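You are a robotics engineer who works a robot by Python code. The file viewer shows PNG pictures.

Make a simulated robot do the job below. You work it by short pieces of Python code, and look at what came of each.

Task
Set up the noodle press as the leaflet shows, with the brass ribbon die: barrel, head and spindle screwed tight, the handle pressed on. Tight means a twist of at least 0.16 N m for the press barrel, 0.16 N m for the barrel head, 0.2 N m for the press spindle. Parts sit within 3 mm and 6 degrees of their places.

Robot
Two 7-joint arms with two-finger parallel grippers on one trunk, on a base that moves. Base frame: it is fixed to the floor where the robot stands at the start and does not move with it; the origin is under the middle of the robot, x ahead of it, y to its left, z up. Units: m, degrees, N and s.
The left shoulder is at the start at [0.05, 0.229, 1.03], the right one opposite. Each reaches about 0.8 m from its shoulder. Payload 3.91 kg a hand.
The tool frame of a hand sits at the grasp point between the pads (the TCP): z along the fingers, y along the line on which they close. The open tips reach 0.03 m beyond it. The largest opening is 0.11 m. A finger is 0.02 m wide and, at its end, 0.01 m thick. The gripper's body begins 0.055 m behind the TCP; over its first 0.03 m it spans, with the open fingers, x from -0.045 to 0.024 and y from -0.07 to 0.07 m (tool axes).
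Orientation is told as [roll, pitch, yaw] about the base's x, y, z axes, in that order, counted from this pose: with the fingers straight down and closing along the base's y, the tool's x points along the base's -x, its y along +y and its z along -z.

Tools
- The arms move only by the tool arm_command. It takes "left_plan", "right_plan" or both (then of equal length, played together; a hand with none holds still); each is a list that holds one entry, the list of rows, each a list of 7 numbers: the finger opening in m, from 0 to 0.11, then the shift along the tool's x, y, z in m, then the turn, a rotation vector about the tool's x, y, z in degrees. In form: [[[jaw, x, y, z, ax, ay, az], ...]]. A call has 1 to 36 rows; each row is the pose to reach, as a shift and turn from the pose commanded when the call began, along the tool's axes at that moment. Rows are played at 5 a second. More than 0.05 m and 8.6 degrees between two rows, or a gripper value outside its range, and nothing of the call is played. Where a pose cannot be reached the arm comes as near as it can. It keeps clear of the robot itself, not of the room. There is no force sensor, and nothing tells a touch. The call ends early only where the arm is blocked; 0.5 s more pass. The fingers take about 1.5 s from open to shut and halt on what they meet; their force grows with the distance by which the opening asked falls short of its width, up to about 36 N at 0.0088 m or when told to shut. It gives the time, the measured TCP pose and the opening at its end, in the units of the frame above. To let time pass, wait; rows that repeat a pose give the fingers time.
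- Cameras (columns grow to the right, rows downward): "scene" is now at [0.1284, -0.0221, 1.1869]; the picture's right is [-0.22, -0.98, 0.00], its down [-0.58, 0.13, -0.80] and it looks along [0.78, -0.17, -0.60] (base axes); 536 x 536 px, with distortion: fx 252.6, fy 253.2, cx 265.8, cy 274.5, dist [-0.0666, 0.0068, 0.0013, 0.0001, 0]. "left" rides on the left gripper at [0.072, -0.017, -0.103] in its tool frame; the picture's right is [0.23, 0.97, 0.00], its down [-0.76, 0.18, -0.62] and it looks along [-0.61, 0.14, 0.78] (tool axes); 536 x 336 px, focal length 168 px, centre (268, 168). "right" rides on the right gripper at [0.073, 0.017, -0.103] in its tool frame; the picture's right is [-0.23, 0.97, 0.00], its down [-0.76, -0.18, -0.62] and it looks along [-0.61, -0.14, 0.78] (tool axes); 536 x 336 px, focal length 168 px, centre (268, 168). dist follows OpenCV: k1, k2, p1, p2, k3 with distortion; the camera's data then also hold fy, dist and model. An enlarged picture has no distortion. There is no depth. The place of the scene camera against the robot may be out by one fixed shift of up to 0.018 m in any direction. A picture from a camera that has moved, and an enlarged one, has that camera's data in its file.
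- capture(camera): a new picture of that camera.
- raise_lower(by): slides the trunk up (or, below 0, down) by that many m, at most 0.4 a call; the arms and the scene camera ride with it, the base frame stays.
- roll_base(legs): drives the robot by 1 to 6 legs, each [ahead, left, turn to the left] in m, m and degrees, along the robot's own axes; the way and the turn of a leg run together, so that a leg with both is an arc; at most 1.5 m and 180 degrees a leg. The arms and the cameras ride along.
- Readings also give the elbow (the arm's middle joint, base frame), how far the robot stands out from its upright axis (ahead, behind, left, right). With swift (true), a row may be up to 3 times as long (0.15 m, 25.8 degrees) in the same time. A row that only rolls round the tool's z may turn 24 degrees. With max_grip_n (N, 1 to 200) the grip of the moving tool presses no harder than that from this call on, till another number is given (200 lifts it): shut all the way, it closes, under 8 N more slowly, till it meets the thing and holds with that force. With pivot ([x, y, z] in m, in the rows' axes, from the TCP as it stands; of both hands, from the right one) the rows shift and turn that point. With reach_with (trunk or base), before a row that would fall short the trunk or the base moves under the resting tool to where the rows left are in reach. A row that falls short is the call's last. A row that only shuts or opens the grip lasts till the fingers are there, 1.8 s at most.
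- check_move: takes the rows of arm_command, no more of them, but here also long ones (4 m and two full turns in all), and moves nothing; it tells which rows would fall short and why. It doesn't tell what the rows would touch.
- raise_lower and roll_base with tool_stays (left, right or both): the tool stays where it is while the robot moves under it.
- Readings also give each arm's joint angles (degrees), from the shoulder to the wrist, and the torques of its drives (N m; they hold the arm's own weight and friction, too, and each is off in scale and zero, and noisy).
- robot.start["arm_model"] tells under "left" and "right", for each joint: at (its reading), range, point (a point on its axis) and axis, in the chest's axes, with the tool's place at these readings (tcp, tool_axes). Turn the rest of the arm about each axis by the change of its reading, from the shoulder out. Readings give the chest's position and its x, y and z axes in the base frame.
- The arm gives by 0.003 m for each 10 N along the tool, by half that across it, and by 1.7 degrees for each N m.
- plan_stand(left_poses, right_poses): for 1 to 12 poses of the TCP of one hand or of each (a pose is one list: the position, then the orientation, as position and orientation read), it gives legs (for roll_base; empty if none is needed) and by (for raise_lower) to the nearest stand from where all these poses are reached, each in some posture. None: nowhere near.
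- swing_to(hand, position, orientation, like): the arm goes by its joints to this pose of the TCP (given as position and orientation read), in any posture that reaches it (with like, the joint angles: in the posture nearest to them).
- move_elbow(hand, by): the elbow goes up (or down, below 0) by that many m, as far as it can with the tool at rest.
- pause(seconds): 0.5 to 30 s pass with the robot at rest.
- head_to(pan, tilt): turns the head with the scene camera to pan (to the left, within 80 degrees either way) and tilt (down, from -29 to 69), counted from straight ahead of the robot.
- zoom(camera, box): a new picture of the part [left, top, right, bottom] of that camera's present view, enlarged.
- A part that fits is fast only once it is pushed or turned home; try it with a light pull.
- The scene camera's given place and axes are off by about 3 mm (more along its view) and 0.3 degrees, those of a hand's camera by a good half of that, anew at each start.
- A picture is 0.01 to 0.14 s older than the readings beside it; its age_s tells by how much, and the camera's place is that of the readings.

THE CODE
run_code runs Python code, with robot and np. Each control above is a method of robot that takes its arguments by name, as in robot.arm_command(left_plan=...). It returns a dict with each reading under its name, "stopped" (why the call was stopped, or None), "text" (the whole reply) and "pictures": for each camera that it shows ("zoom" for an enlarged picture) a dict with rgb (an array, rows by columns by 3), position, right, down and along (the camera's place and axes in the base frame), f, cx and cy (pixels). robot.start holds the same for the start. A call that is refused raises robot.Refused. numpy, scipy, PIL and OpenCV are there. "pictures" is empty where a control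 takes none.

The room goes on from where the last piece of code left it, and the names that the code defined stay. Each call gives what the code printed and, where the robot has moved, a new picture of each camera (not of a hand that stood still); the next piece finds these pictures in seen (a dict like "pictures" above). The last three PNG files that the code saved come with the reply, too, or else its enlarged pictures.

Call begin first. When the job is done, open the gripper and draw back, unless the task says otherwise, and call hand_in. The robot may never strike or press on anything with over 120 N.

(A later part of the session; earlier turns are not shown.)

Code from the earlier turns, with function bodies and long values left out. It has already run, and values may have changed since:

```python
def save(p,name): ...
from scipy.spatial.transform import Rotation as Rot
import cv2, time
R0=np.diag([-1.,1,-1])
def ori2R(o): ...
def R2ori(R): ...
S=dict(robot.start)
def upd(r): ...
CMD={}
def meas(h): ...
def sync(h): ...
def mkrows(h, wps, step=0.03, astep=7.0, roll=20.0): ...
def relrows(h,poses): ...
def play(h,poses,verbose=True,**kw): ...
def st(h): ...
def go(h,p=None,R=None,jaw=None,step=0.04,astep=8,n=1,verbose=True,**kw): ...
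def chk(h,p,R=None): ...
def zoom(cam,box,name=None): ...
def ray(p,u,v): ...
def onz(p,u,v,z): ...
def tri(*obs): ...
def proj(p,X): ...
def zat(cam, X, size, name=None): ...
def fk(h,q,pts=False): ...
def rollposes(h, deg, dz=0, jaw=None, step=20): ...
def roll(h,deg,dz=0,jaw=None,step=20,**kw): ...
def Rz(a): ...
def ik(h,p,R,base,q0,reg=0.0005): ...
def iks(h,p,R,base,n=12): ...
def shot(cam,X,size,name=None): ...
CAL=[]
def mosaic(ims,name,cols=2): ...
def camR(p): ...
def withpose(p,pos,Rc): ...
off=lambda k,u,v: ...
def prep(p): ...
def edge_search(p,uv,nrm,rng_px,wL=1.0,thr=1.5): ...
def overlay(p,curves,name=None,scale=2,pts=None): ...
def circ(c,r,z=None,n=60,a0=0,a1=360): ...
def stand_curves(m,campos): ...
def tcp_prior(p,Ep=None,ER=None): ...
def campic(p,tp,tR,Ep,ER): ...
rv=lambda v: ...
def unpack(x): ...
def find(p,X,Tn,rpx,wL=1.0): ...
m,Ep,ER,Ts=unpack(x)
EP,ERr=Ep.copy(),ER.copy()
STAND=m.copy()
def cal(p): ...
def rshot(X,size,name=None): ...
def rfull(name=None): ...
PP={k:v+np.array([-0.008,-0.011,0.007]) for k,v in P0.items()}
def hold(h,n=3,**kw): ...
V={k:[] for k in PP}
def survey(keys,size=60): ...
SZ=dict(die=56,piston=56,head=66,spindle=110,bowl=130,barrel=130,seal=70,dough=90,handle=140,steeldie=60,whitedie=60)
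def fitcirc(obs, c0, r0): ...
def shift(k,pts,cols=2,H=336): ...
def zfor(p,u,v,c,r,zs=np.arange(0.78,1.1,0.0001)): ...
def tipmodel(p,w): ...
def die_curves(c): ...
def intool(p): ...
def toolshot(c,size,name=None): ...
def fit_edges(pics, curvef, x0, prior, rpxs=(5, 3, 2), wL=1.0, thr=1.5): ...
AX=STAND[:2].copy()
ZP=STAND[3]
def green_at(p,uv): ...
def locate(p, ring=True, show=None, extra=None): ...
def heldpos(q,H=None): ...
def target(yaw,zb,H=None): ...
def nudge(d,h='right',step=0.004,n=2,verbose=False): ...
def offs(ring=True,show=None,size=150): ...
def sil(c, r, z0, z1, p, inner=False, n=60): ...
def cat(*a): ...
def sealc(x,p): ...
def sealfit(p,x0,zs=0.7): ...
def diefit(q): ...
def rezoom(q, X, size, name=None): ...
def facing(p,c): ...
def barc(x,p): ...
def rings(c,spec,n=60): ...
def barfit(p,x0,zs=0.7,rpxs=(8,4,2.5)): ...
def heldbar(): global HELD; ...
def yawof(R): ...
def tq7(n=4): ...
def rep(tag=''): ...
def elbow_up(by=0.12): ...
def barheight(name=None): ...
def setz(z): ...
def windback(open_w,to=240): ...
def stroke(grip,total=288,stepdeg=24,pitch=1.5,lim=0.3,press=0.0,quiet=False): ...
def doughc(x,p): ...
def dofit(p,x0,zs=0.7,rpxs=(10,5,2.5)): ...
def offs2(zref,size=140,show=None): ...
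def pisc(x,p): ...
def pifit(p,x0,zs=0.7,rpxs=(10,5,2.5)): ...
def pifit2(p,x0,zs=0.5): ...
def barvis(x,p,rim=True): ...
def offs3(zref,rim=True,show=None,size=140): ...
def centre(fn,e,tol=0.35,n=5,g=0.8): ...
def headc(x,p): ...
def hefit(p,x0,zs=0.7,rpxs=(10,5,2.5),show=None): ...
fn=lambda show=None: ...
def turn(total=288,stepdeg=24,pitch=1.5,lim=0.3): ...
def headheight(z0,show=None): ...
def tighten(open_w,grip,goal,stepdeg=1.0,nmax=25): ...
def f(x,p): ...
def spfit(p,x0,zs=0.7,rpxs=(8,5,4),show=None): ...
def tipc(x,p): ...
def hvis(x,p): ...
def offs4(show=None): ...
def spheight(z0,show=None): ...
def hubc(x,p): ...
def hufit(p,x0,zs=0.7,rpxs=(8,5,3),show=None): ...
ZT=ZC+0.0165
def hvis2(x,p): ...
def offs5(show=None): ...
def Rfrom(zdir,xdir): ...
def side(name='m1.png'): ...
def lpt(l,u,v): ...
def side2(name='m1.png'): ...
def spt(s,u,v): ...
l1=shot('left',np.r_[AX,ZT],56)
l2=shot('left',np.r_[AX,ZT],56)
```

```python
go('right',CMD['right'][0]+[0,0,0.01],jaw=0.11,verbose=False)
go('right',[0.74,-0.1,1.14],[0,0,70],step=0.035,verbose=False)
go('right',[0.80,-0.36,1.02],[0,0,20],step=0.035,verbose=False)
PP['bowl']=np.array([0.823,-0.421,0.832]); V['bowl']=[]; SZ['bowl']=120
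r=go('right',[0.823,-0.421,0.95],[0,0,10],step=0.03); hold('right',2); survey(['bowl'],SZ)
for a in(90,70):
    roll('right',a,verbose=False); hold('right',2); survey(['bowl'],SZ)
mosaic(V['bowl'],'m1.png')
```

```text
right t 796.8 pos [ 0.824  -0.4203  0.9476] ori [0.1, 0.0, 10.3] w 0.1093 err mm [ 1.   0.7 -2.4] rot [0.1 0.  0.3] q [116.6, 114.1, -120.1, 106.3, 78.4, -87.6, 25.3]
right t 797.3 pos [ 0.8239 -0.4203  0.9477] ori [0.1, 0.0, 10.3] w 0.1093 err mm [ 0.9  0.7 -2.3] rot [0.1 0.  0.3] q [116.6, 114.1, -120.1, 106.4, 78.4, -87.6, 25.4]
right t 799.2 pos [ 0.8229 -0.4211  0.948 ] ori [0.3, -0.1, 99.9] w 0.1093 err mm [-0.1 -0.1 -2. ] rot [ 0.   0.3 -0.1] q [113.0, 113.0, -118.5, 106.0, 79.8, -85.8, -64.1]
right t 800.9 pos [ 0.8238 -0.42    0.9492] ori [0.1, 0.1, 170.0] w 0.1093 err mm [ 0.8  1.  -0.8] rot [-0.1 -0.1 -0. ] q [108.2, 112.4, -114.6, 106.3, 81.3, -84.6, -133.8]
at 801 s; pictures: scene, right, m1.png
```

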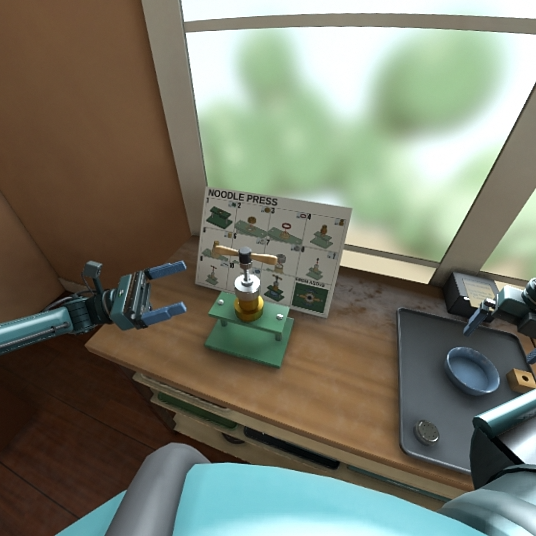

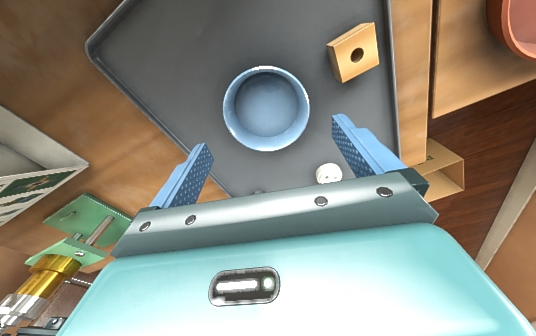

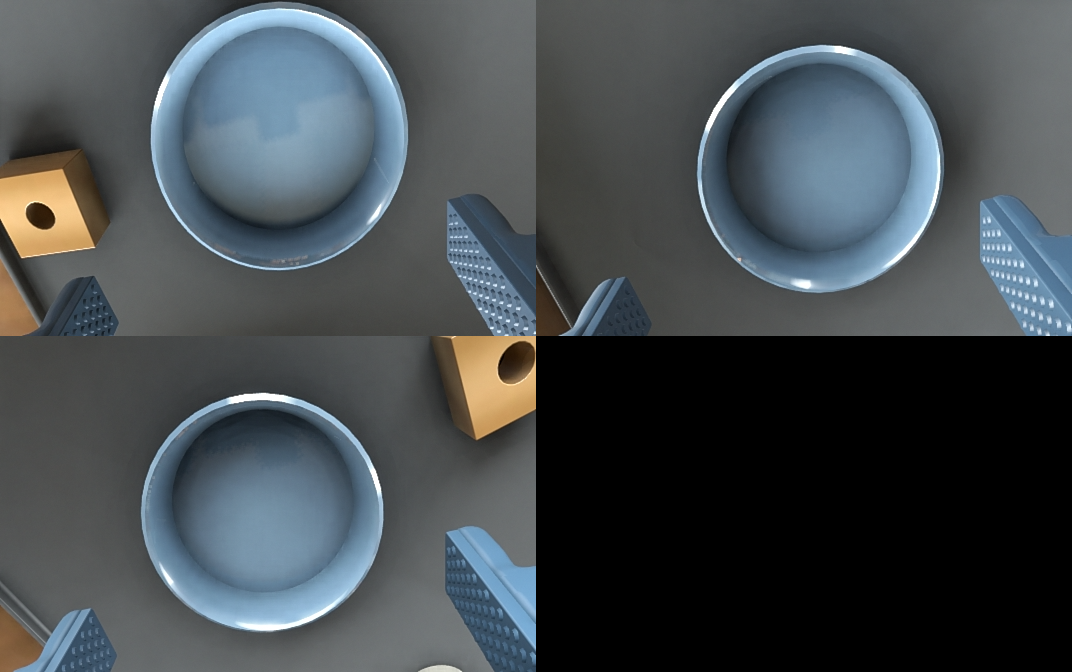

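```python
Bw=V['bowl']
rim=fitcirc([(Bw[0],[(151,136),(408,136),(280,270)]),(Bw[1],shift(1,[(697,168),(943,168),(820,292),(820,45)])),(Bw[2],shift(2,[(141,511),(383,511),(262,631),(262,393)]))],[0.815,-0.418,0.836],0.055); print('rim',rim)
fl=fitcirc([(Bw[0],[(184,127),(375,127),(280,227),(280,26)]),(Bw[1],shift(1,[(727,158),(911,158),(820,252),(820,64)])),(Bw[2],shift(2,[(172,501),(353,501),(262,591),(262,409)]))],[0.815,-0.418,0.812],0.045); print('floor',fl)
def bowlc(x,p):
    x=x/1000; a=facing(p,x); return rings([x[0],x[1],x[2]],[(x[3],0,a+60,a+300),(x[4],0,a-60,a+60)],120)
x,e=fit_edges(Bw,bowlc,np.r_[rim[0]*1000,rim[0][3]*1000-3],[2,2,2,2,2],rpxs=(4,3,2)); print(x,e); BOx=x
# stand's lower parts, in the stand's frame (x back, y left), from the calibration pictures
_,Ep_,ER_,Ts_=None,EP,ERr,Ts
CQ=[campic(CAL[k],*Ts[k],EP,ERr) for k in range(len(CAL))]
Rs=Rz(STAND[2]); 
def inst(X): return np.round(np.r_[(Rs.T@(X-np.r_[AX,0]))[:2],X[2]]*1000,1)
for name,obs in {'stop R end':[(6,383,70),(7,916,77),(9,None,None)],'stop L end':[(4,169,760),(8,170,438),(5,745,686),(7,829,4)],'base BR':[(6,491,107),(7,1026,117)],'base BL':[(4,100,843),(8,97,522),(5,605,678)],'base FL':[(2,472,418),(9,1012,426),(3,938,550),(10,473,717)],'base FR':[(0,33,7),(1,682,250),(10,84,879)]}.items():
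    o=[(CQ[k],*off(k,u,v)) for k,u,v in obs if u is not None]; X,r=tri(*o); print(name,inst(X),r)
l=shot('left',np.r_[AX,0.85],120,'z1.png')
```

```text
rim (array([ 0.8155, -0.4151,  0.838 ,  0.0558]), np.float64(0.29))
floor (array([ 0.8151, -0.4146,  0.8101,  0.046 ]), np.float64(0.27))
[ 815.5021 -415.1906  838.3578   55.5091   53.8373] (347, 0.58)
stop R end [ 54.5 -28.5 824.4] [np.float64(0.2), np.float64(0.2)]
stop L end [ 54.6  27.8 818.1] [np.float64(0.4), np.float64(0.7), np.float64(0.1), np.float64(0.9)]
base BR [  72.6 -100.7  806.2] [np.float64(0.4), np.float64(0.4)]
base BL [ 71.8  95.4 816.2] [np.float64(1.4), np.float64(0.6), np.float64(1.0)]
base FL [-40.5  40.9 961.4] [np.float64(30.1), np.float64(27.1), np.float64(30.7), np.float64(73.5)]
base FR [-71.1 -93.6 819.2] [np.float64(0.5), np.float64(0.2), np.float64(0.5)]
at 801 s; pictures: z1.png
```

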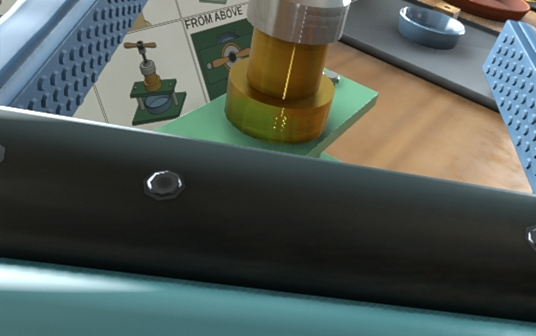

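```python
def sw(x,y,z): return np.r_[AX,0]+Rs@np.array([x,y,0.])+[0,0,z]
def Ry(a): return Rot.from_euler('y',a,degrees=True).as_matrix()
hd=np.radians(-58); RL=Rfrom([np.cos(hd),np.sin(hd),0.0],[0,0,1])
go('left',[0.55,0.31,1.012],step=0.03,verbose=False); go('left',[0.53,0.33,0.92],RL,step=0.03)
RB=Rs@Ry(-14.5)@Rz(90)@R0
BO=np.array([0.8155,-0.4152,0.8073])
GB=Rs@np.array([-0.057,0,0])+[0,0,0.849-0.8073]   # TCP from the bowl's bottom centre
print(R2ori(RB),BO+GB)
go('right',[0.78,-0.42,0.95],[0,0,97.44],jaw=0.03,step=0.03)
chk('right',BO+GB,RB)
for P in[sw(-0.125,0,0.90),sw(-0.125,0,0.823),sw(-0.045,0,0.815)]: chk('right',P+GB,RB)
```

```text
left t 803.4 pos [0.53   0.3318 0.9212] ori [-150.8, 89.7, -28.7] w 0.1098 err mm [0.  1.8 1.2] rot [-0.1 -0.3  0.1] q [66.6, 31.5, -113.7, 35.1, 15.3, 95.5, -127.0]
[-14.5      0.      97.4428] [ 0.759  -0.4226  0.849 ]
right t 805.7 pos [ 0.7797 -0.421   0.9493] ori [-0.2, -0.3, 97.3] w 0.0304 err mm [-0.3 -1.  -0.7] rot [ 0.3 -0.2 -0.1] q [111.2, 120.6, -115.4, 116.1, 77.5, -88.2, -59.0]
every row is in reach
every row is in reach
every row is in reach
every row is in reach
at 806 s; pictures: scene, right, left
```

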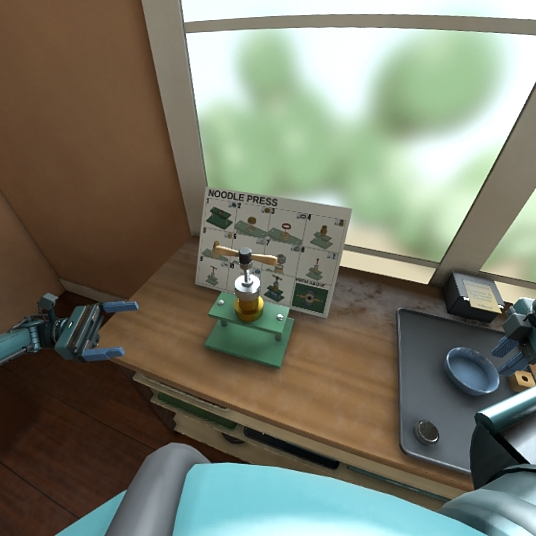

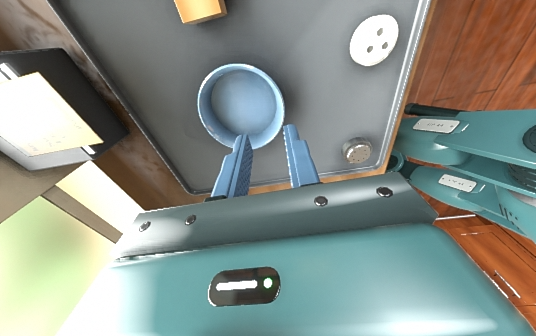

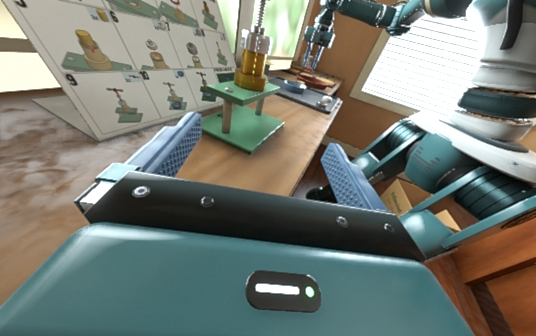

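```python
def bofit(p,x0,zs=0.5,rpxs=(10,5,2.5),show=None,spec=None):
    def f(x,p):
        a=facing(p,x/1000); return rings(x/1000,spec or [(0.0556,0.031,a+70,a+290)],120)
    x,e=fit_edges([p],f,x0,[3,3,zs],rpxs=rpxs)
    if show: overlay(p,[f(x,p)[0]],show)
    return x,e
go('right',BO+GB-RB[:,2]*0.05,RB,step=0.02); hold('right',2)
p=rshot(BO+[0,0,0.025],150); x,e=bofit(p,BO*1000); print(x,e)
if np.linalg.norm(x[:2]-BO[:2]*1000)<3 and e[0]>40:
    go('right',BO+GB,step=0.01); hold('right',2)
    p=rshot(BO+[0,0,0.025],170); x,e=bofit(p,BO*1000); print(x,e,'tcp - plan',p['tp']*1000-x-GB*1000)
overlay(p,[circ(x/1000,0.0556,x[2]/1000+0.031)],'m1.png')
```

```text
right t 806.9 pos [ 0.7475 -0.4248  0.8963] ori [-14.5, 0.0, 97.4] w 0.0304 err mm [ 0.9 -0.6 -1.1] rot [-0.  0. -0.] q [106.5, 133.7, -124.4, 126.6, 59.2, -67.2, -56.3]
right t 807.3 pos [ 0.7474 -0.4252  0.8964] ori [-14.4, 0.0, 97.3] w 0.0304 err mm [ 0.8 -1.  -1. ] rot [-0.   0.1 -0.1] q [106.5, 133.7, -124.3, 126.5, 59.4, -67.3, -56.3]
[ 816.6105 -415.4955  806.5382] (59, 0.27)
right t 808.8 pos [ 0.7585 -0.422   0.8478] ori [-14.4, 0.0, 97.3] w 0.0304 err mm [-0.5  0.6 -1.2] rot [-0.   0.1 -0.1] q [107.1, 127.3, -135.0, 119.3, 54.9, -57.3, -51.8]
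right t 809.3 pos [ 0.7584 -0.4219  0.8477] ori [-14.4, 0.0, 97.3] w 0.0304 err mm [-0.6  0.7 -1.3] rot [-0.   0.1 -0.1] q [107.1, 127.3, -135.0, 119.3, 54.9, -57.3, -51.8]
[ 815.7788 -415.0225  806.4823] (62, 0.31) tcp - plan [-0.5034 -0.1156 -0.0371]
at 809 s; pictures: scene, right, left, m1.png
```

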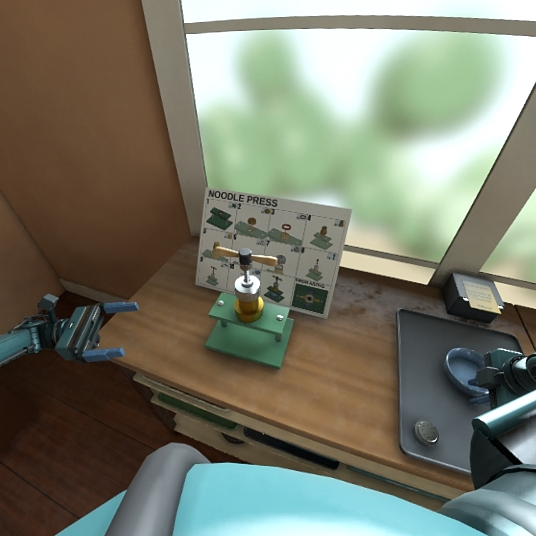

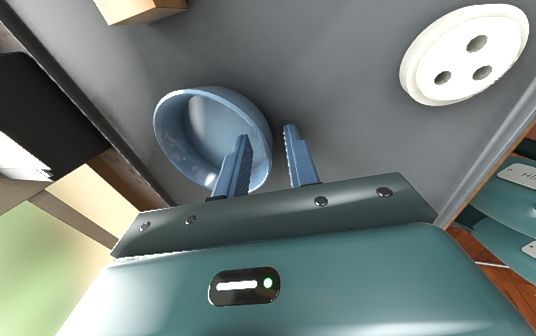

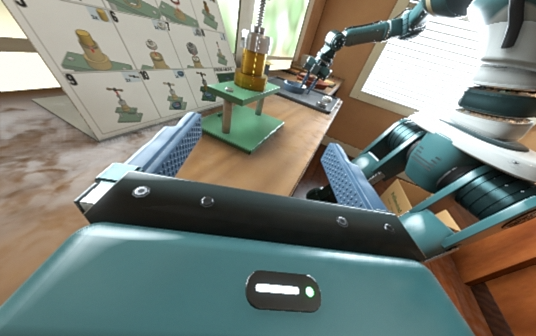

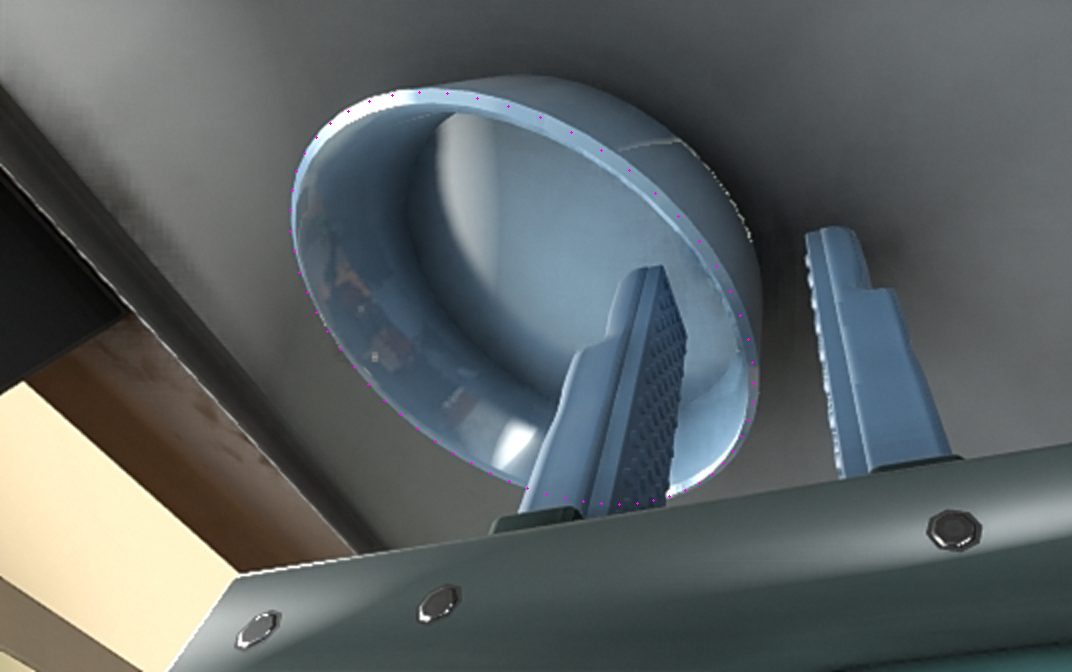

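```python
go('right',jaw=0.009,n=3,max_grip_n=20,verbose=False); hold('right',2,verbose=False)
go('right',jaw=0.0,n=2); hold('right',3)
nudge([0,0,25],step=0.005,verbose=True)
p=rshot(BO+[0,0,0.05],170)
def bofit6(p,x0,show=None):
    # centre of the bottom and two tilts (deg about the stand's x and y)
    def f(x,p):
        a=facing(p,x[:3]/1000); X,T=rings([0,0,0],[(0.0556,0.031,a+60,a+300),(0.0533,0.031,a-50,a+50)],120); Rm=Rs@rv([x[3],x[4],0])@Rs.T
        return x[:3]/1000+X@Rm.T,T@Rm.T
    x,e=fit_edges([p],f,x0,[3,3,3,3,5],rpxs=(14,8,4,2.5))
    if show: overlay(p,[f(x,p)[0]],show)
    return x,e
x,e=bofit6(p,np.r_[(p['tp']-GB)*1000,0,0],'m1.png'); print(x,e,p['tp']*1000-x[:3],GB*1000)
l=shot('left',BO+[0,0,0.04],56,'z1.png')
```

```text
right t 812.4 pos [ 0.7583 -0.4219  0.8476] ori [-14.2, -0.1, 97.2] w 0.0059 err mm [-0.7  0.7 -1.4] rot [ 0.1  0.3 -0.2] q [107.1, 127.2, -135.0, 119.2, 55.1, -57.4, -51.9]
right t 813.1 pos [ 0.7584 -0.4219  0.8476] ori [-14.1, -0.1, 97.2] w 0.006 err mm [-0.6  0.7 -1.4] rot [ 0.   0.4 -0.2] q [107.1, 127.1, -135.0, 119.1, 55.2, -57.5, -51.9]
right t 815.0 pos [ 0.7607 -0.4217  0.8728] ori [-14.5, 0.2, 97.4] w 0.006 err mm [ 1.7  0.9 -1.2] rot [-0.2 -0.  -0. ] q [104.4, 128.0, -129.2, 122.2, 57.4, -60.3, -52.3]
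[ 816.8549 -415.4297  834.0296   -0.2897   -2.4461] (104, 0.28) [-57.1967  -6.4434  38.7279] [-56.5198  -7.3836  41.7   ]
at 815 s; pictures: scene, right, m1.png, z1.png
```

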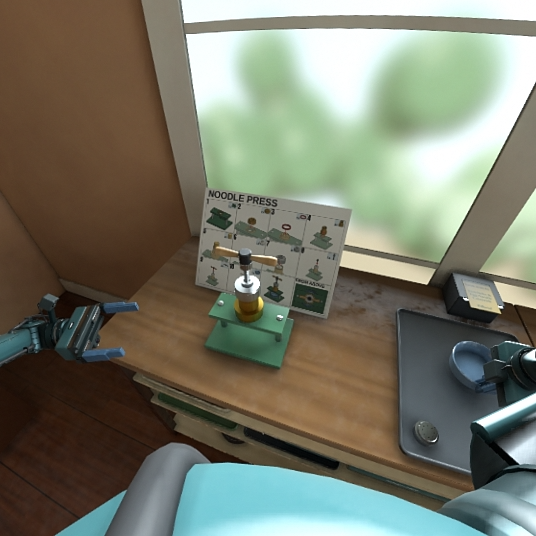

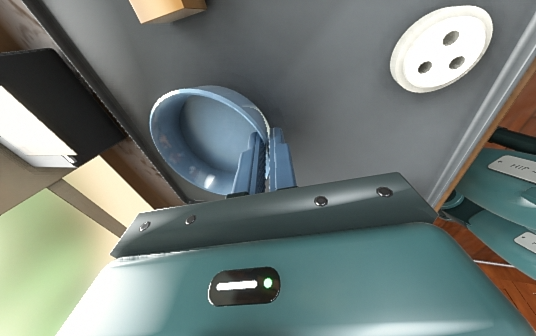

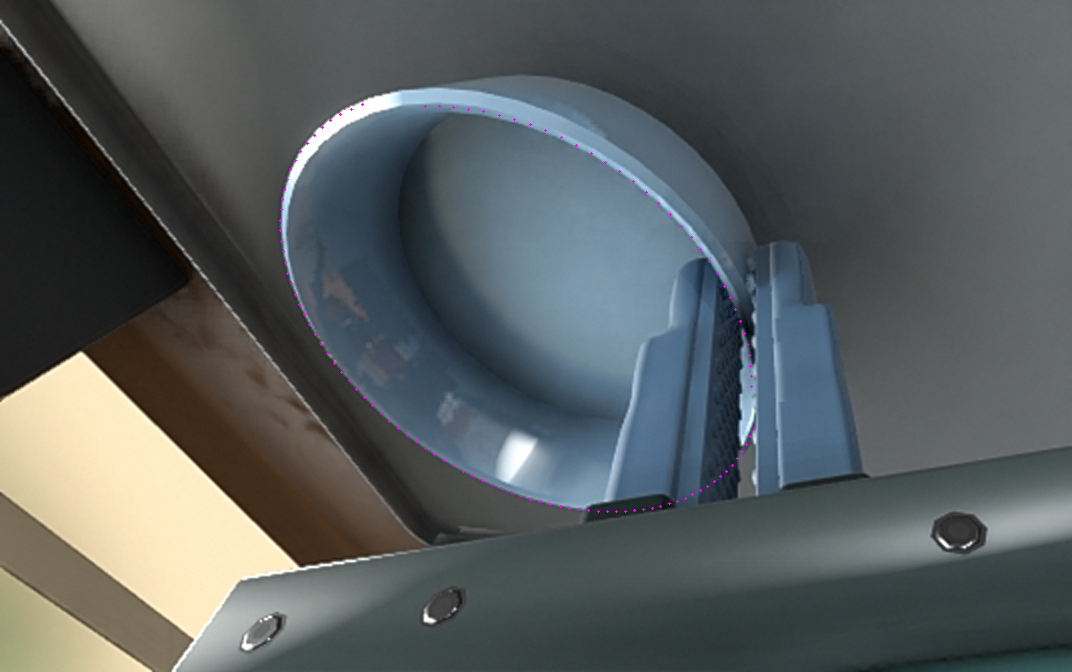

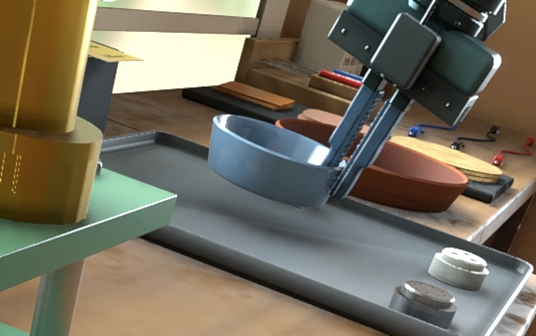

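```python
g=Rs.T@(p['tp']-x[:3]/1000); GB2=Rs@Ry(2.4)@g; RB2=Rs@Ry(-12.1)@Rz(90)@R0; print(Rs.T@GB2)
go('right',[0.76,-0.42,0.888],RB2,step=0.02)
wps=[([0.71,-0.25,0.888],None,0.0),([0.64,-0.13,0.888],None,0.0),([0.555,-0.045,0.885],None,0.0),(sw(-0.128,0,0.835)+GB2,None,0.0)]
poses=mkrows('right',wps,step=0.025)
r=robot.check_move(right_plan=[relrows('right',poses)]); print(r['text'])
if 'every row' in r['text']:
    r=play('right',poses); hold('right',2); print(r['text'])
```

```text
[-0.0559  0.001   0.0411]
right t 815.7 pos [ 0.7595 -0.4187  0.8867] ori [-11.9, -0.2, 97.2] w 0.006 err mm [-0.5  1.3 -1.3] rot [ 0.2  0.2 -0.2] q [104.0, 127.4, -125.4, 122.7, 62.0, -64.8, -53.8]
every row is in reach
right t 821.1 pos [0.5316 0.0801 0.8729] ori [-12.0, -0.1, 97.2] w 0.006 err mm [-0.3  0.8 -3.2] rot [ 0.1  0.1 -0.2] q [74.9, 9.9, -104.0, 104.9, 61.9, -86.5, 43.0]
right t 821.6 pos [0.5316 0.0799 0.8734] ori [-12.0, -0.2, 97.2] w 0.006 err mm [-0.3  0.6 -2.7] rot [ 0.2  0.1 -0.2] q [74.9, 9.9, -104.0, 105.1, 61.8, -86.5, 43.1]
t: 821.1
left_position: [0.5301, 0.332, 0.9213]
left_orientation: [-146.3, 89.8, -24.3]
left_width: 0.1098
left_joint angles: [67.3, 30.9, -117.0, 34.6, 18.1, 96.0, -128.0]
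left_joint torques: [14.52, 1.29, 4.33, -1.75, 0.91, 0.72, -0.13]
left_elbow: [0.2562, 0.3238, 1.0989]
right_position: [0.5316, 0.0801, 0.8729]
right_orientation: [-12.0, -0.1, 97.2]
right_width: 0.006
right_joint angles: [74.9, 9.9, -104.0, 104.9, 61.9, -86.5, 43.0]
right_joint torques: [11.98, -0.88, 6.02, 2.6, -0.29, -0.05, 0.1]
right_elbow: [0.7056, -0.1306, 1.1269]
right joints allow a turn about the tool's z of: [160.0, -220.0]
trunk travel left (down, up): [-0.431, 0.072]
robot x, y, heading: [0.2658, -0.1559, 40.3]
stands out: [0.595, 0.295, 0.444, 0.319]
chest position: [0.2667, -0.154, 1.2116]
chest axes: [[0.7632, 0.6462, -0.0001], [-0.6462, 0.7632, 0.0001], [0.0001, 0.0, 1.0]]
head pan, tilt: [-15.0, 41.9]
at 822 s; pictures: scene, right
```

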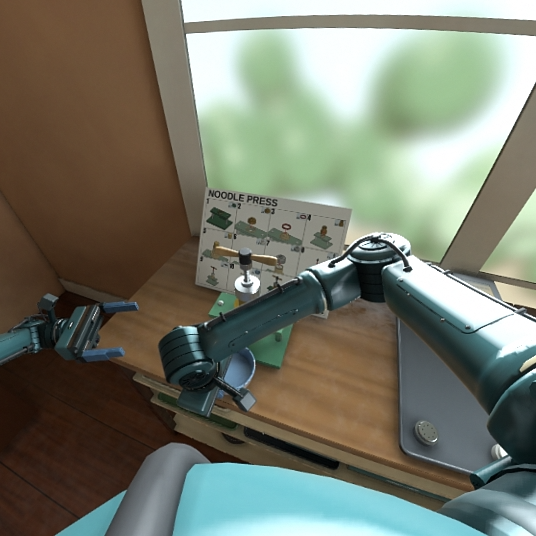

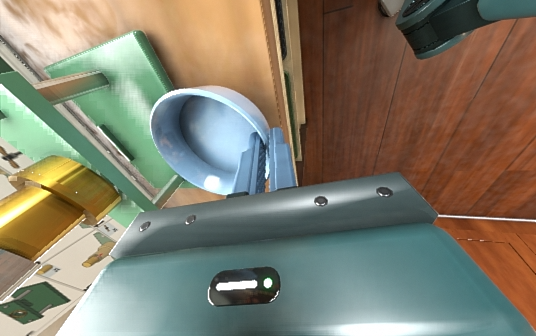

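```python
elbow_up(0.1)
def armclear():
    q=S['right_joint angles']; _,_,pts=fk('right',q,True); C=np.array(S['chest axes']).T; c0=np.array(S['chest position'])
    E=c0+C@pts[3][0]; W=c0+C@pts[5][0]; out=[]
    for P in[sw(0,-0.065,1.064),sw(0,0,1.075),sw(0,0.065,1.064)]:
        t=np.clip((P-E)@(W-E)/((W-E)@(W-E)),0,1); out.append(round(float(np.linalg.norm(E+t*(W-E)-P)),3))
    print('forearm axis to handle',out,'elbow',E,'wrist',W)
armclear()
p=rshot(sw(-0.11,0,0.85),190)
x,e=bofit6(p,np.r_[(p['tp']-GB2)*1000,0,0]); print(x,e,inst(x[:3]/1000),Rs.T@(p['tp']*1000-x[:3]))
def stand_over(z0=0.815):
    C=[]
    t=np.linspace(-1,1,25)
    for s_ in(-1,1):
        C+=[sw(s_*0.072,0.0975*k,z0) for k in t]+[sw(0.072*k,s_*0.0975,z0) for k in t]
    D=[sw(0.0545,0.028*k,0.821) for k in t]
    T=[sw(-0.0377,0.0893*k,ZP) for k in t]+[sw(-0.0377,0.0893*k,ZP-0.012) for k in t]
    return [np.array(C),np.array(D),np.array(T)]
overlay(rshot(sw(-0.04,0,0.83),230),stand_over(),'m1.png')
l=shot('left',sw(-0.06,0,0.85),90); overlay(l,stand_over(),'m2.png')
```

```text
elbow [0.6806, -0.0849, 1.2338] [95.6, 0.3, -124.7, 104.9, 77.0, -64.2, 51.7] None
right t 823.3 pos [0.5315 0.0797 0.8734] ori [-12.0, -0.2, 97.2] w 0.006 err mm [-0.4  0.4 -2.7] rot [ 0.2  0.1 -0.2] q [95.5, 0.4, -124.7, 104.9, 77.0, -64.3, 51.7]
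forearm axis to handle [0.166, 0.182, 0.217] elbow [ 0.6795 -0.0862  1.2335] wrist [0.4921 0.0737 1.061 ]
[586.2121  85.5589 834.0141   0.2507   0.8804] (103, 0.41) [-129.3    0.2  834. ] [-54.5628   1.0068  40.2191]
at 823 s; pictures: scene, m1.png, m2.png
```

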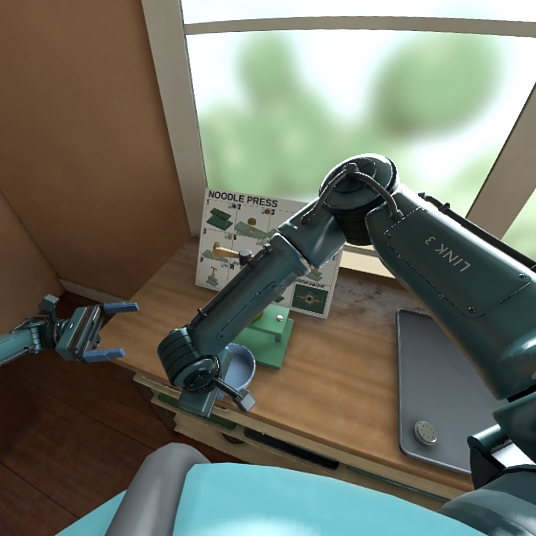

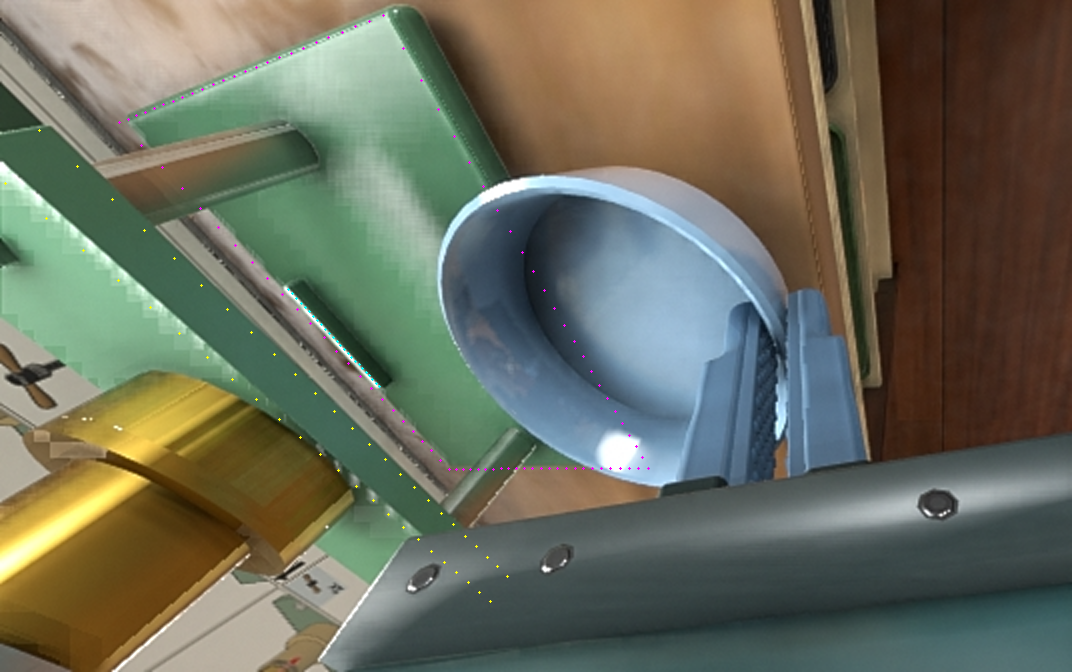

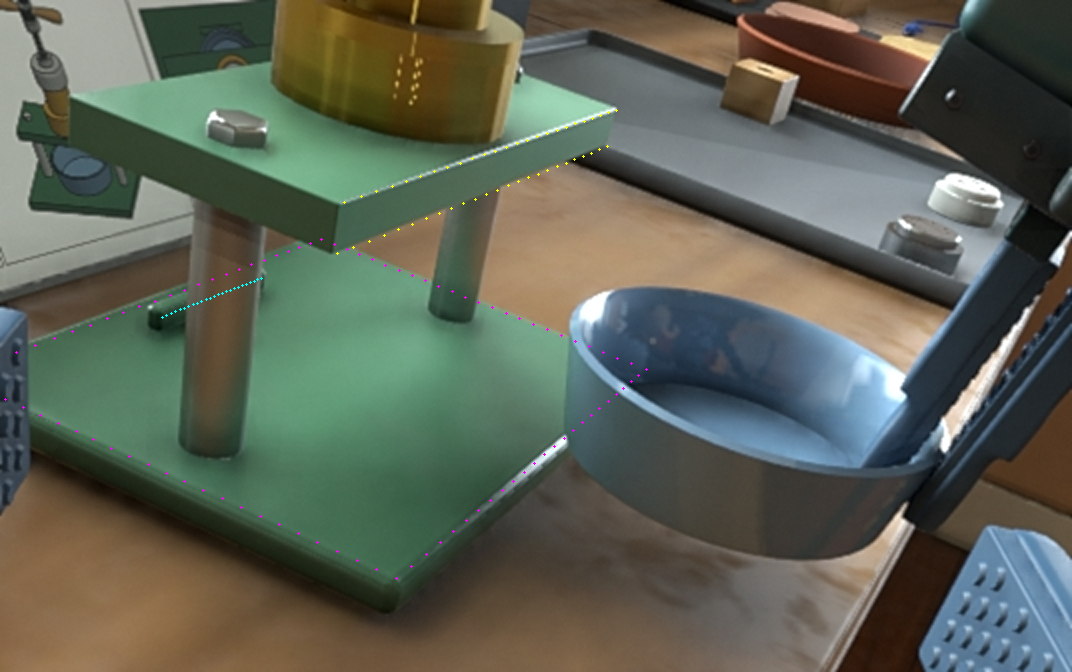

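```python
nudge(Rs@[50,0,-8],step=0.012); armclear()
nudge(Rs@[28,0,0],step=0.007); armclear(); st('right')
l=shot('left',sw(-0.05,0,0.89),120,'z1.png')
p=rshot(sw(-0.05,0,0.85),190)
x,e=bofit6(p,np.r_[(p['tp']-GB2)*1000,0,0],'m1.png'); print(x,e,inst(x[:3]/1000),Rs.T@(p['tp']*1000-x[:3]))
```

```text
forearm axis to handle [0.137, 0.152, 0.183] elbow [ 0.6979 -0.1078  1.2304] wrist [0.5418 0.0789 1.0537]
forearm axis to handle [0.119, 0.131, 0.158] elbow [ 0.7051 -0.1159  1.2313] wrist [0.5708 0.0846 1.052 ]
right t 826.9 pos [0.6093 0.0894 0.8663] ori [-12.0, -0.2, 97.2] w 0.006 err mm [ 0.  -0.  -1.8] rot [ 0.2  0.1 -0.2] q [96.1, 7.6, -127.2, 98.4, 79.2, -60.0, 38.0]
[662.8331  95.3303 826.3291   0.7872   1.4771] (96, 0.46) [-52.   -0.1 826.3] [-54.1429   0.9579  40.3683]
at 827 s; pictures: scene, right, z1.png, m1.png
```

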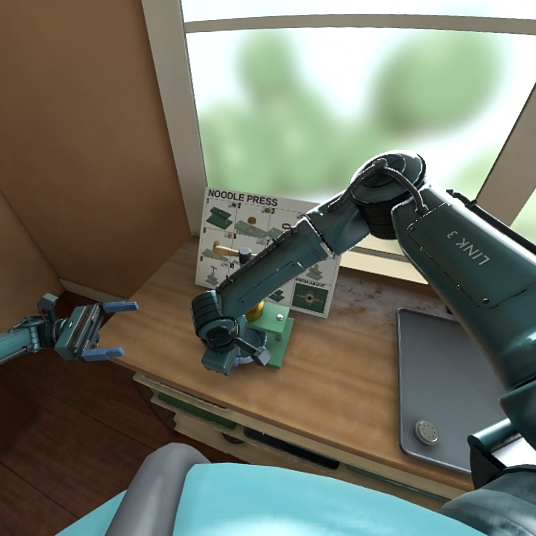

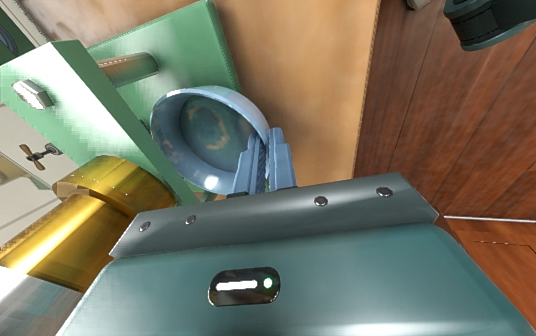

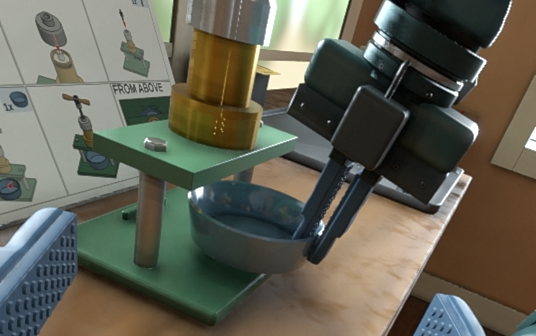

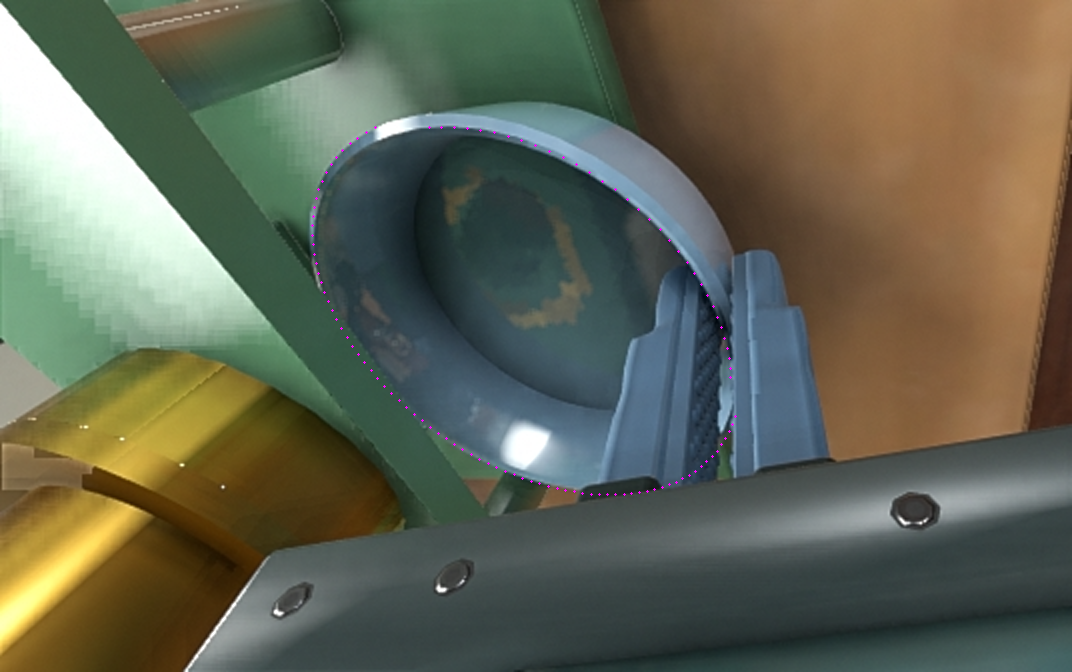

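```python
nudge(Rs@[6,0,-5],step=0.004); rep()
for i in range(4):
    nudge([0,0,-1.8],step=0.002); rep()
p=rshot(sw(-0.05,0,0.85),190)
x,e=bofit6(p,np.r_[(p['tp']-GB2)*1000,0,0],'m1.png'); print(x,e,inst(x[:3]/1000),Rs.T@(p['tp']*1000-x[:3]))
l=shot('left',sw(-0.05,0,0.83),70,'z1.png')
```

```text
yaw 97.4 lag -0.24 err [ 1.1 -0.2 -1.4] z 0.8617 tq [13.33, 0.51, 5.21, 0.16, -0.23, -0.11, 0.07] w 0.006
 yaw 97.4 lag -0.24 err [ 0.5  0.9 -0.8] z 0.8605 tq [13.3, 0.34, 5.36, 0.26, -0.21, -0.08, 0.08] w 0.006
 yaw 97.4 lag -0.24 err [-0.6 -0.1 -2.6] z 0.8569 tq [13.29, 0.02, 5.4, 0.12, -0.23, -0.09, 0.1] w 0.006
 yaw 97.4 lag -0.24 err [-0.3  1.5 -1.6] z 0.8561 tq [12.61, 0.0, 4.65, 0.23, -0.1, -0.02, 0.05] w 0.006
 yaw 97.4 lag -0.14 err [-0.6  1.5 -0. ] z 0.8559 tq [11.03, -0.18, 4.7, 0.68, 0.12, 0.27, 0.08] w 0.006
[671.6134  97.6378 816.0309   0.7483  -0.7546] (105, 0.23) [-43.    1.1 816. ] [-56.9613   0.6165  41.3086]
at 832 s; pictures: scene, right, left, m1.png, z1.png
```

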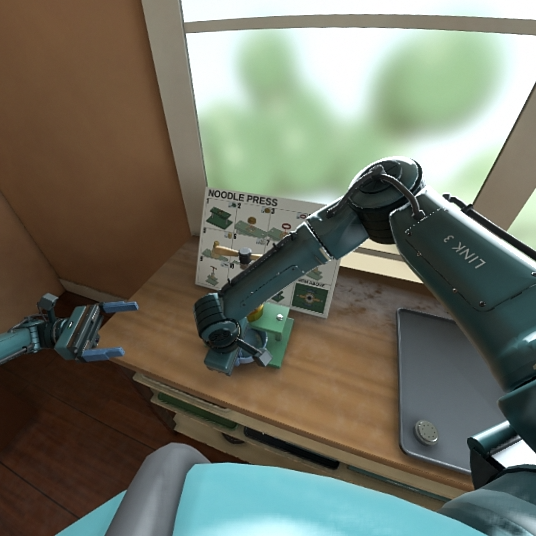

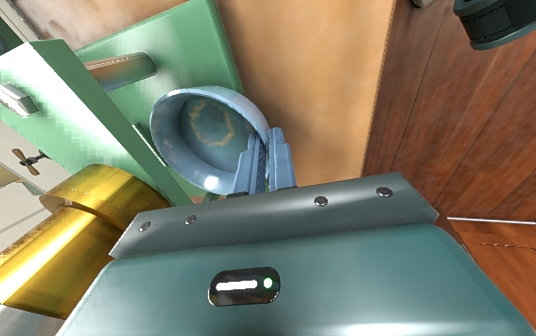

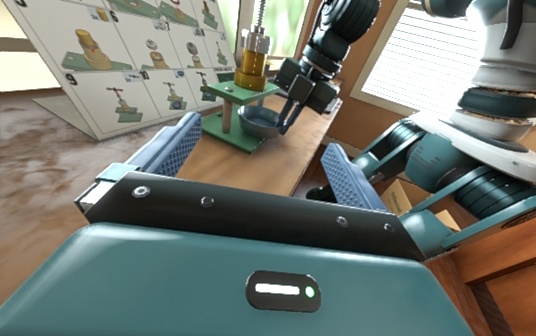

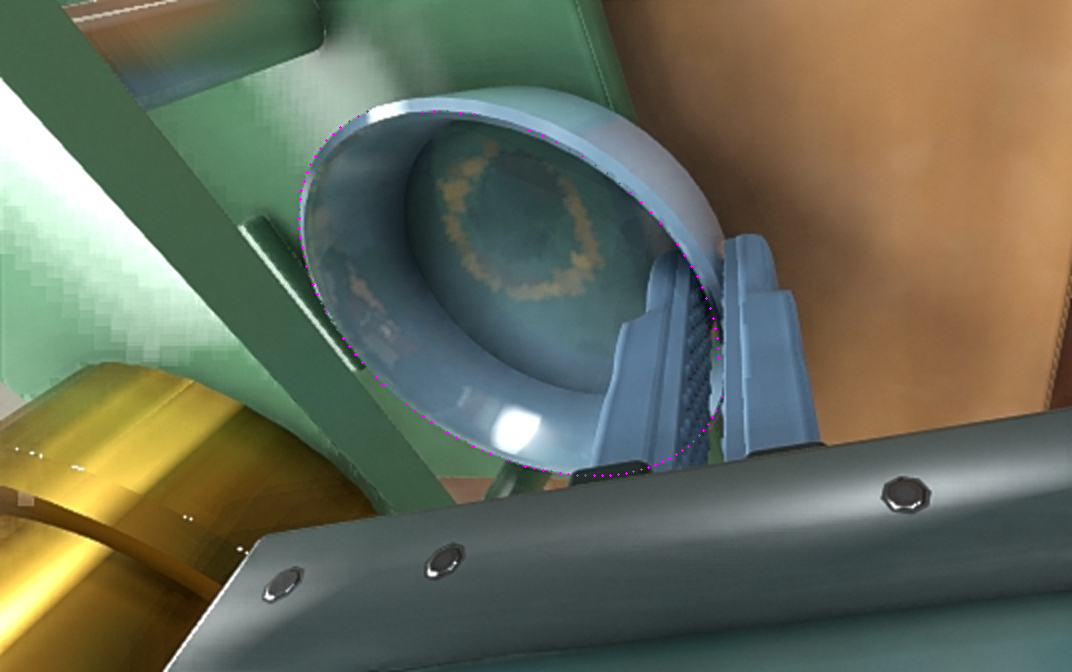

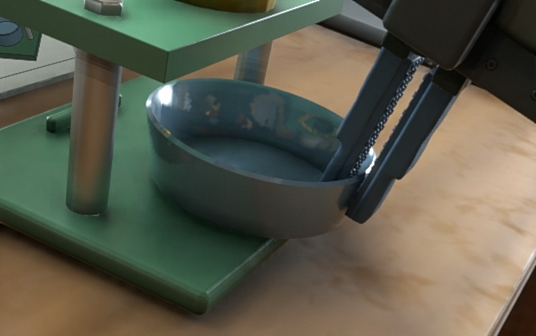

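```python
nudge([0,0,1.2]); go('right',jaw=0.024,n=2,verbose=False); hold('right',2,verbose=False)
go('right',CMD['right'][0]-RB2[:,2]*0.035,step=0.008,verbose=False)
go('right',CMD['right'][0]+Rs@[-0.045,0,0.01],step=0.012); hold('right',2); armclear()
p=rshot(sw(-0.043,0,0.84),170); x,e=bofit(p,sw(-0.043,0.001,0.816)*1000,show='m1.png',spec=[(0.0556,0.031)]); print(inst(x/1000),e)
RP=Rs@Ry(-45)@R0
poses=mkrows('right',[(sw(-0.16,0,0.90),RP,0.045),(sw(-0.14,0,0.848),RP,0.045),(sw(-0.075,0,0.848),RP,0.045)],step=0.025)
print(robot.check_move(right_plan=[relrows('right',poses)])['text'])
base=(0.266,-0.155,40.3,S['chest position'][2])
print(ik('right',sw(-0.14,0,0.848),RP,base,np.array(S['right_joint angles'])+[0,0,0,0,0,0,90]))
```

```text
right t 837.2 pos [0.5639 0.0831 0.8987] ori [-11.9, -0.2, 97.2] w 0.024 err mm [ 0.6 -0.3 -2.6] rot [ 0.2  0.2 -0.2] q [99.3, 5.1, -123.6, 105.2, 80.8, -64.0, 45.1]
right t 837.6 pos [0.5639 0.0832 0.8984] ori [-11.9, -0.2, 97.2] w 0.024 err mm [ 0.6 -0.2 -2.9] rot [ 0.2  0.2 -0.2] q [99.3, 5.1, -123.6, 105.2, 80.8, -64.0, 45.0]
forearm axis to handle [0.16, 0.17, 0.199] elbow [ 0.6949 -0.106   1.2524] wrist [0.5255 0.078  1.0855]
[-40.8   2.3 813.4] (113, 0.79)
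every row is in reach
(array([  77.6423,   -3.5372, -123.561 ,   97.8241,   45.5111,  -98.1075,
        148.1512]), np.float64(9.350798845357386e-08), np.float64(0.00021311868838004214))
at 838 s; pictures: scene, right, left, m1.png
```

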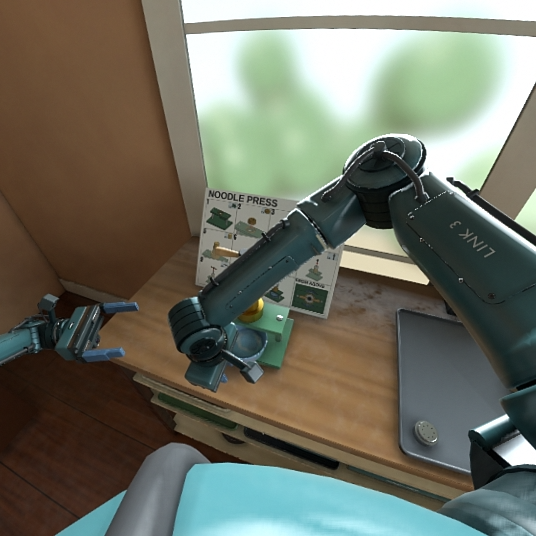

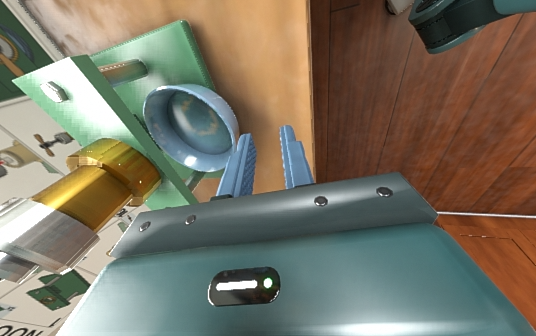

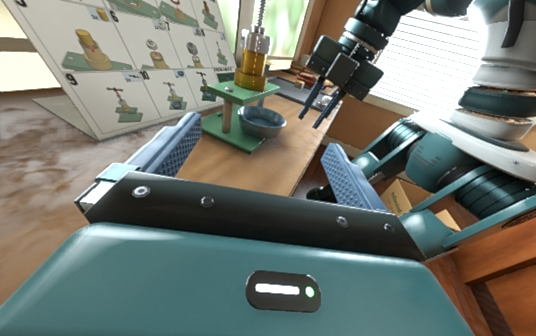

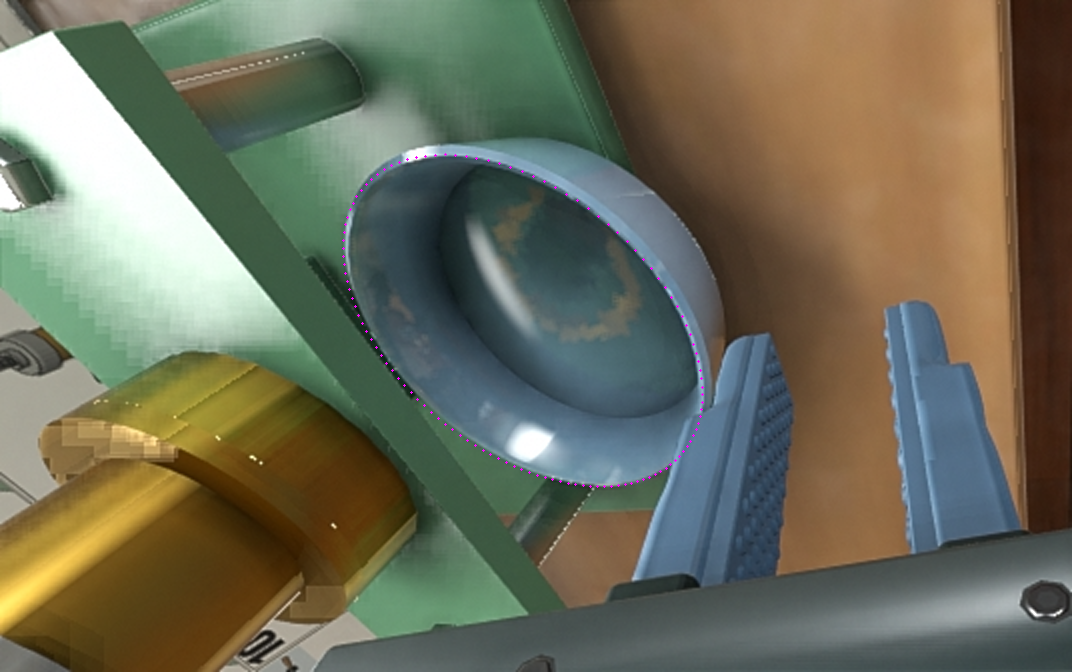

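```python
go('right',sw(-0.16,0,0.90),RP,jaw=0.045,step=0.02,astep=6); armclear()
go('right',sw(-0.138,0,0.850),step=0.01); hold('right',2); armclear()
l=shot('left',sw(-0.07,0,0.85),100,'z1.png')
p=rshot(sw(-0.04,0,0.85),170); overlay(p,stand_over(0.816)+[circ(sw(-0.043,0.001,0),0.0556,0.847)],'m1.png')
```

```text
right t 841.2 pos [0.5564 0.0807 0.8977] ori [0.3, -45.1, 7.1] w 0.0449 err mm [ 0.6 -0.7 -2.3] rot [ 0.2 -0.1 -0.1] q [88.7, -7.7, -123.4, 105.0, 57.3, -98.4, 153.9]
forearm axis to handle [0.168, 0.193, 0.237] elbow [ 0.6489 -0.0561  1.1918] wrist [0.4241 0.0632 1.0316]
right t 842.9 pos [0.5784 0.0838 0.8487] ori [0.0, -44.8, 7.4] w 0.0449 err mm [ 0.8 -0.5 -1.3] rot [-0.   0.2 -0. ] q [81.9, -5.4, -126.6, 98.7, 49.8, -95.0, 150.9]
right t 843.3 pos [0.5785 0.0835 0.8483] ori [0.3, -44.9, 7.3] w 0.0449 err mm [ 0.9 -0.8 -1.7] rot [0.2 0.1 0.1] q [81.9, -5.5, -126.7, 98.7, 49.8, -95.0, 150.9]
forearm axis to handle [0.146, 0.181, 0.227] elbow [ 0.6538 -0.0677  1.1534] wrist [0.445  0.0656 0.983 ]
at 843 s; pictures: scene, right, z1.png, m1.png
```

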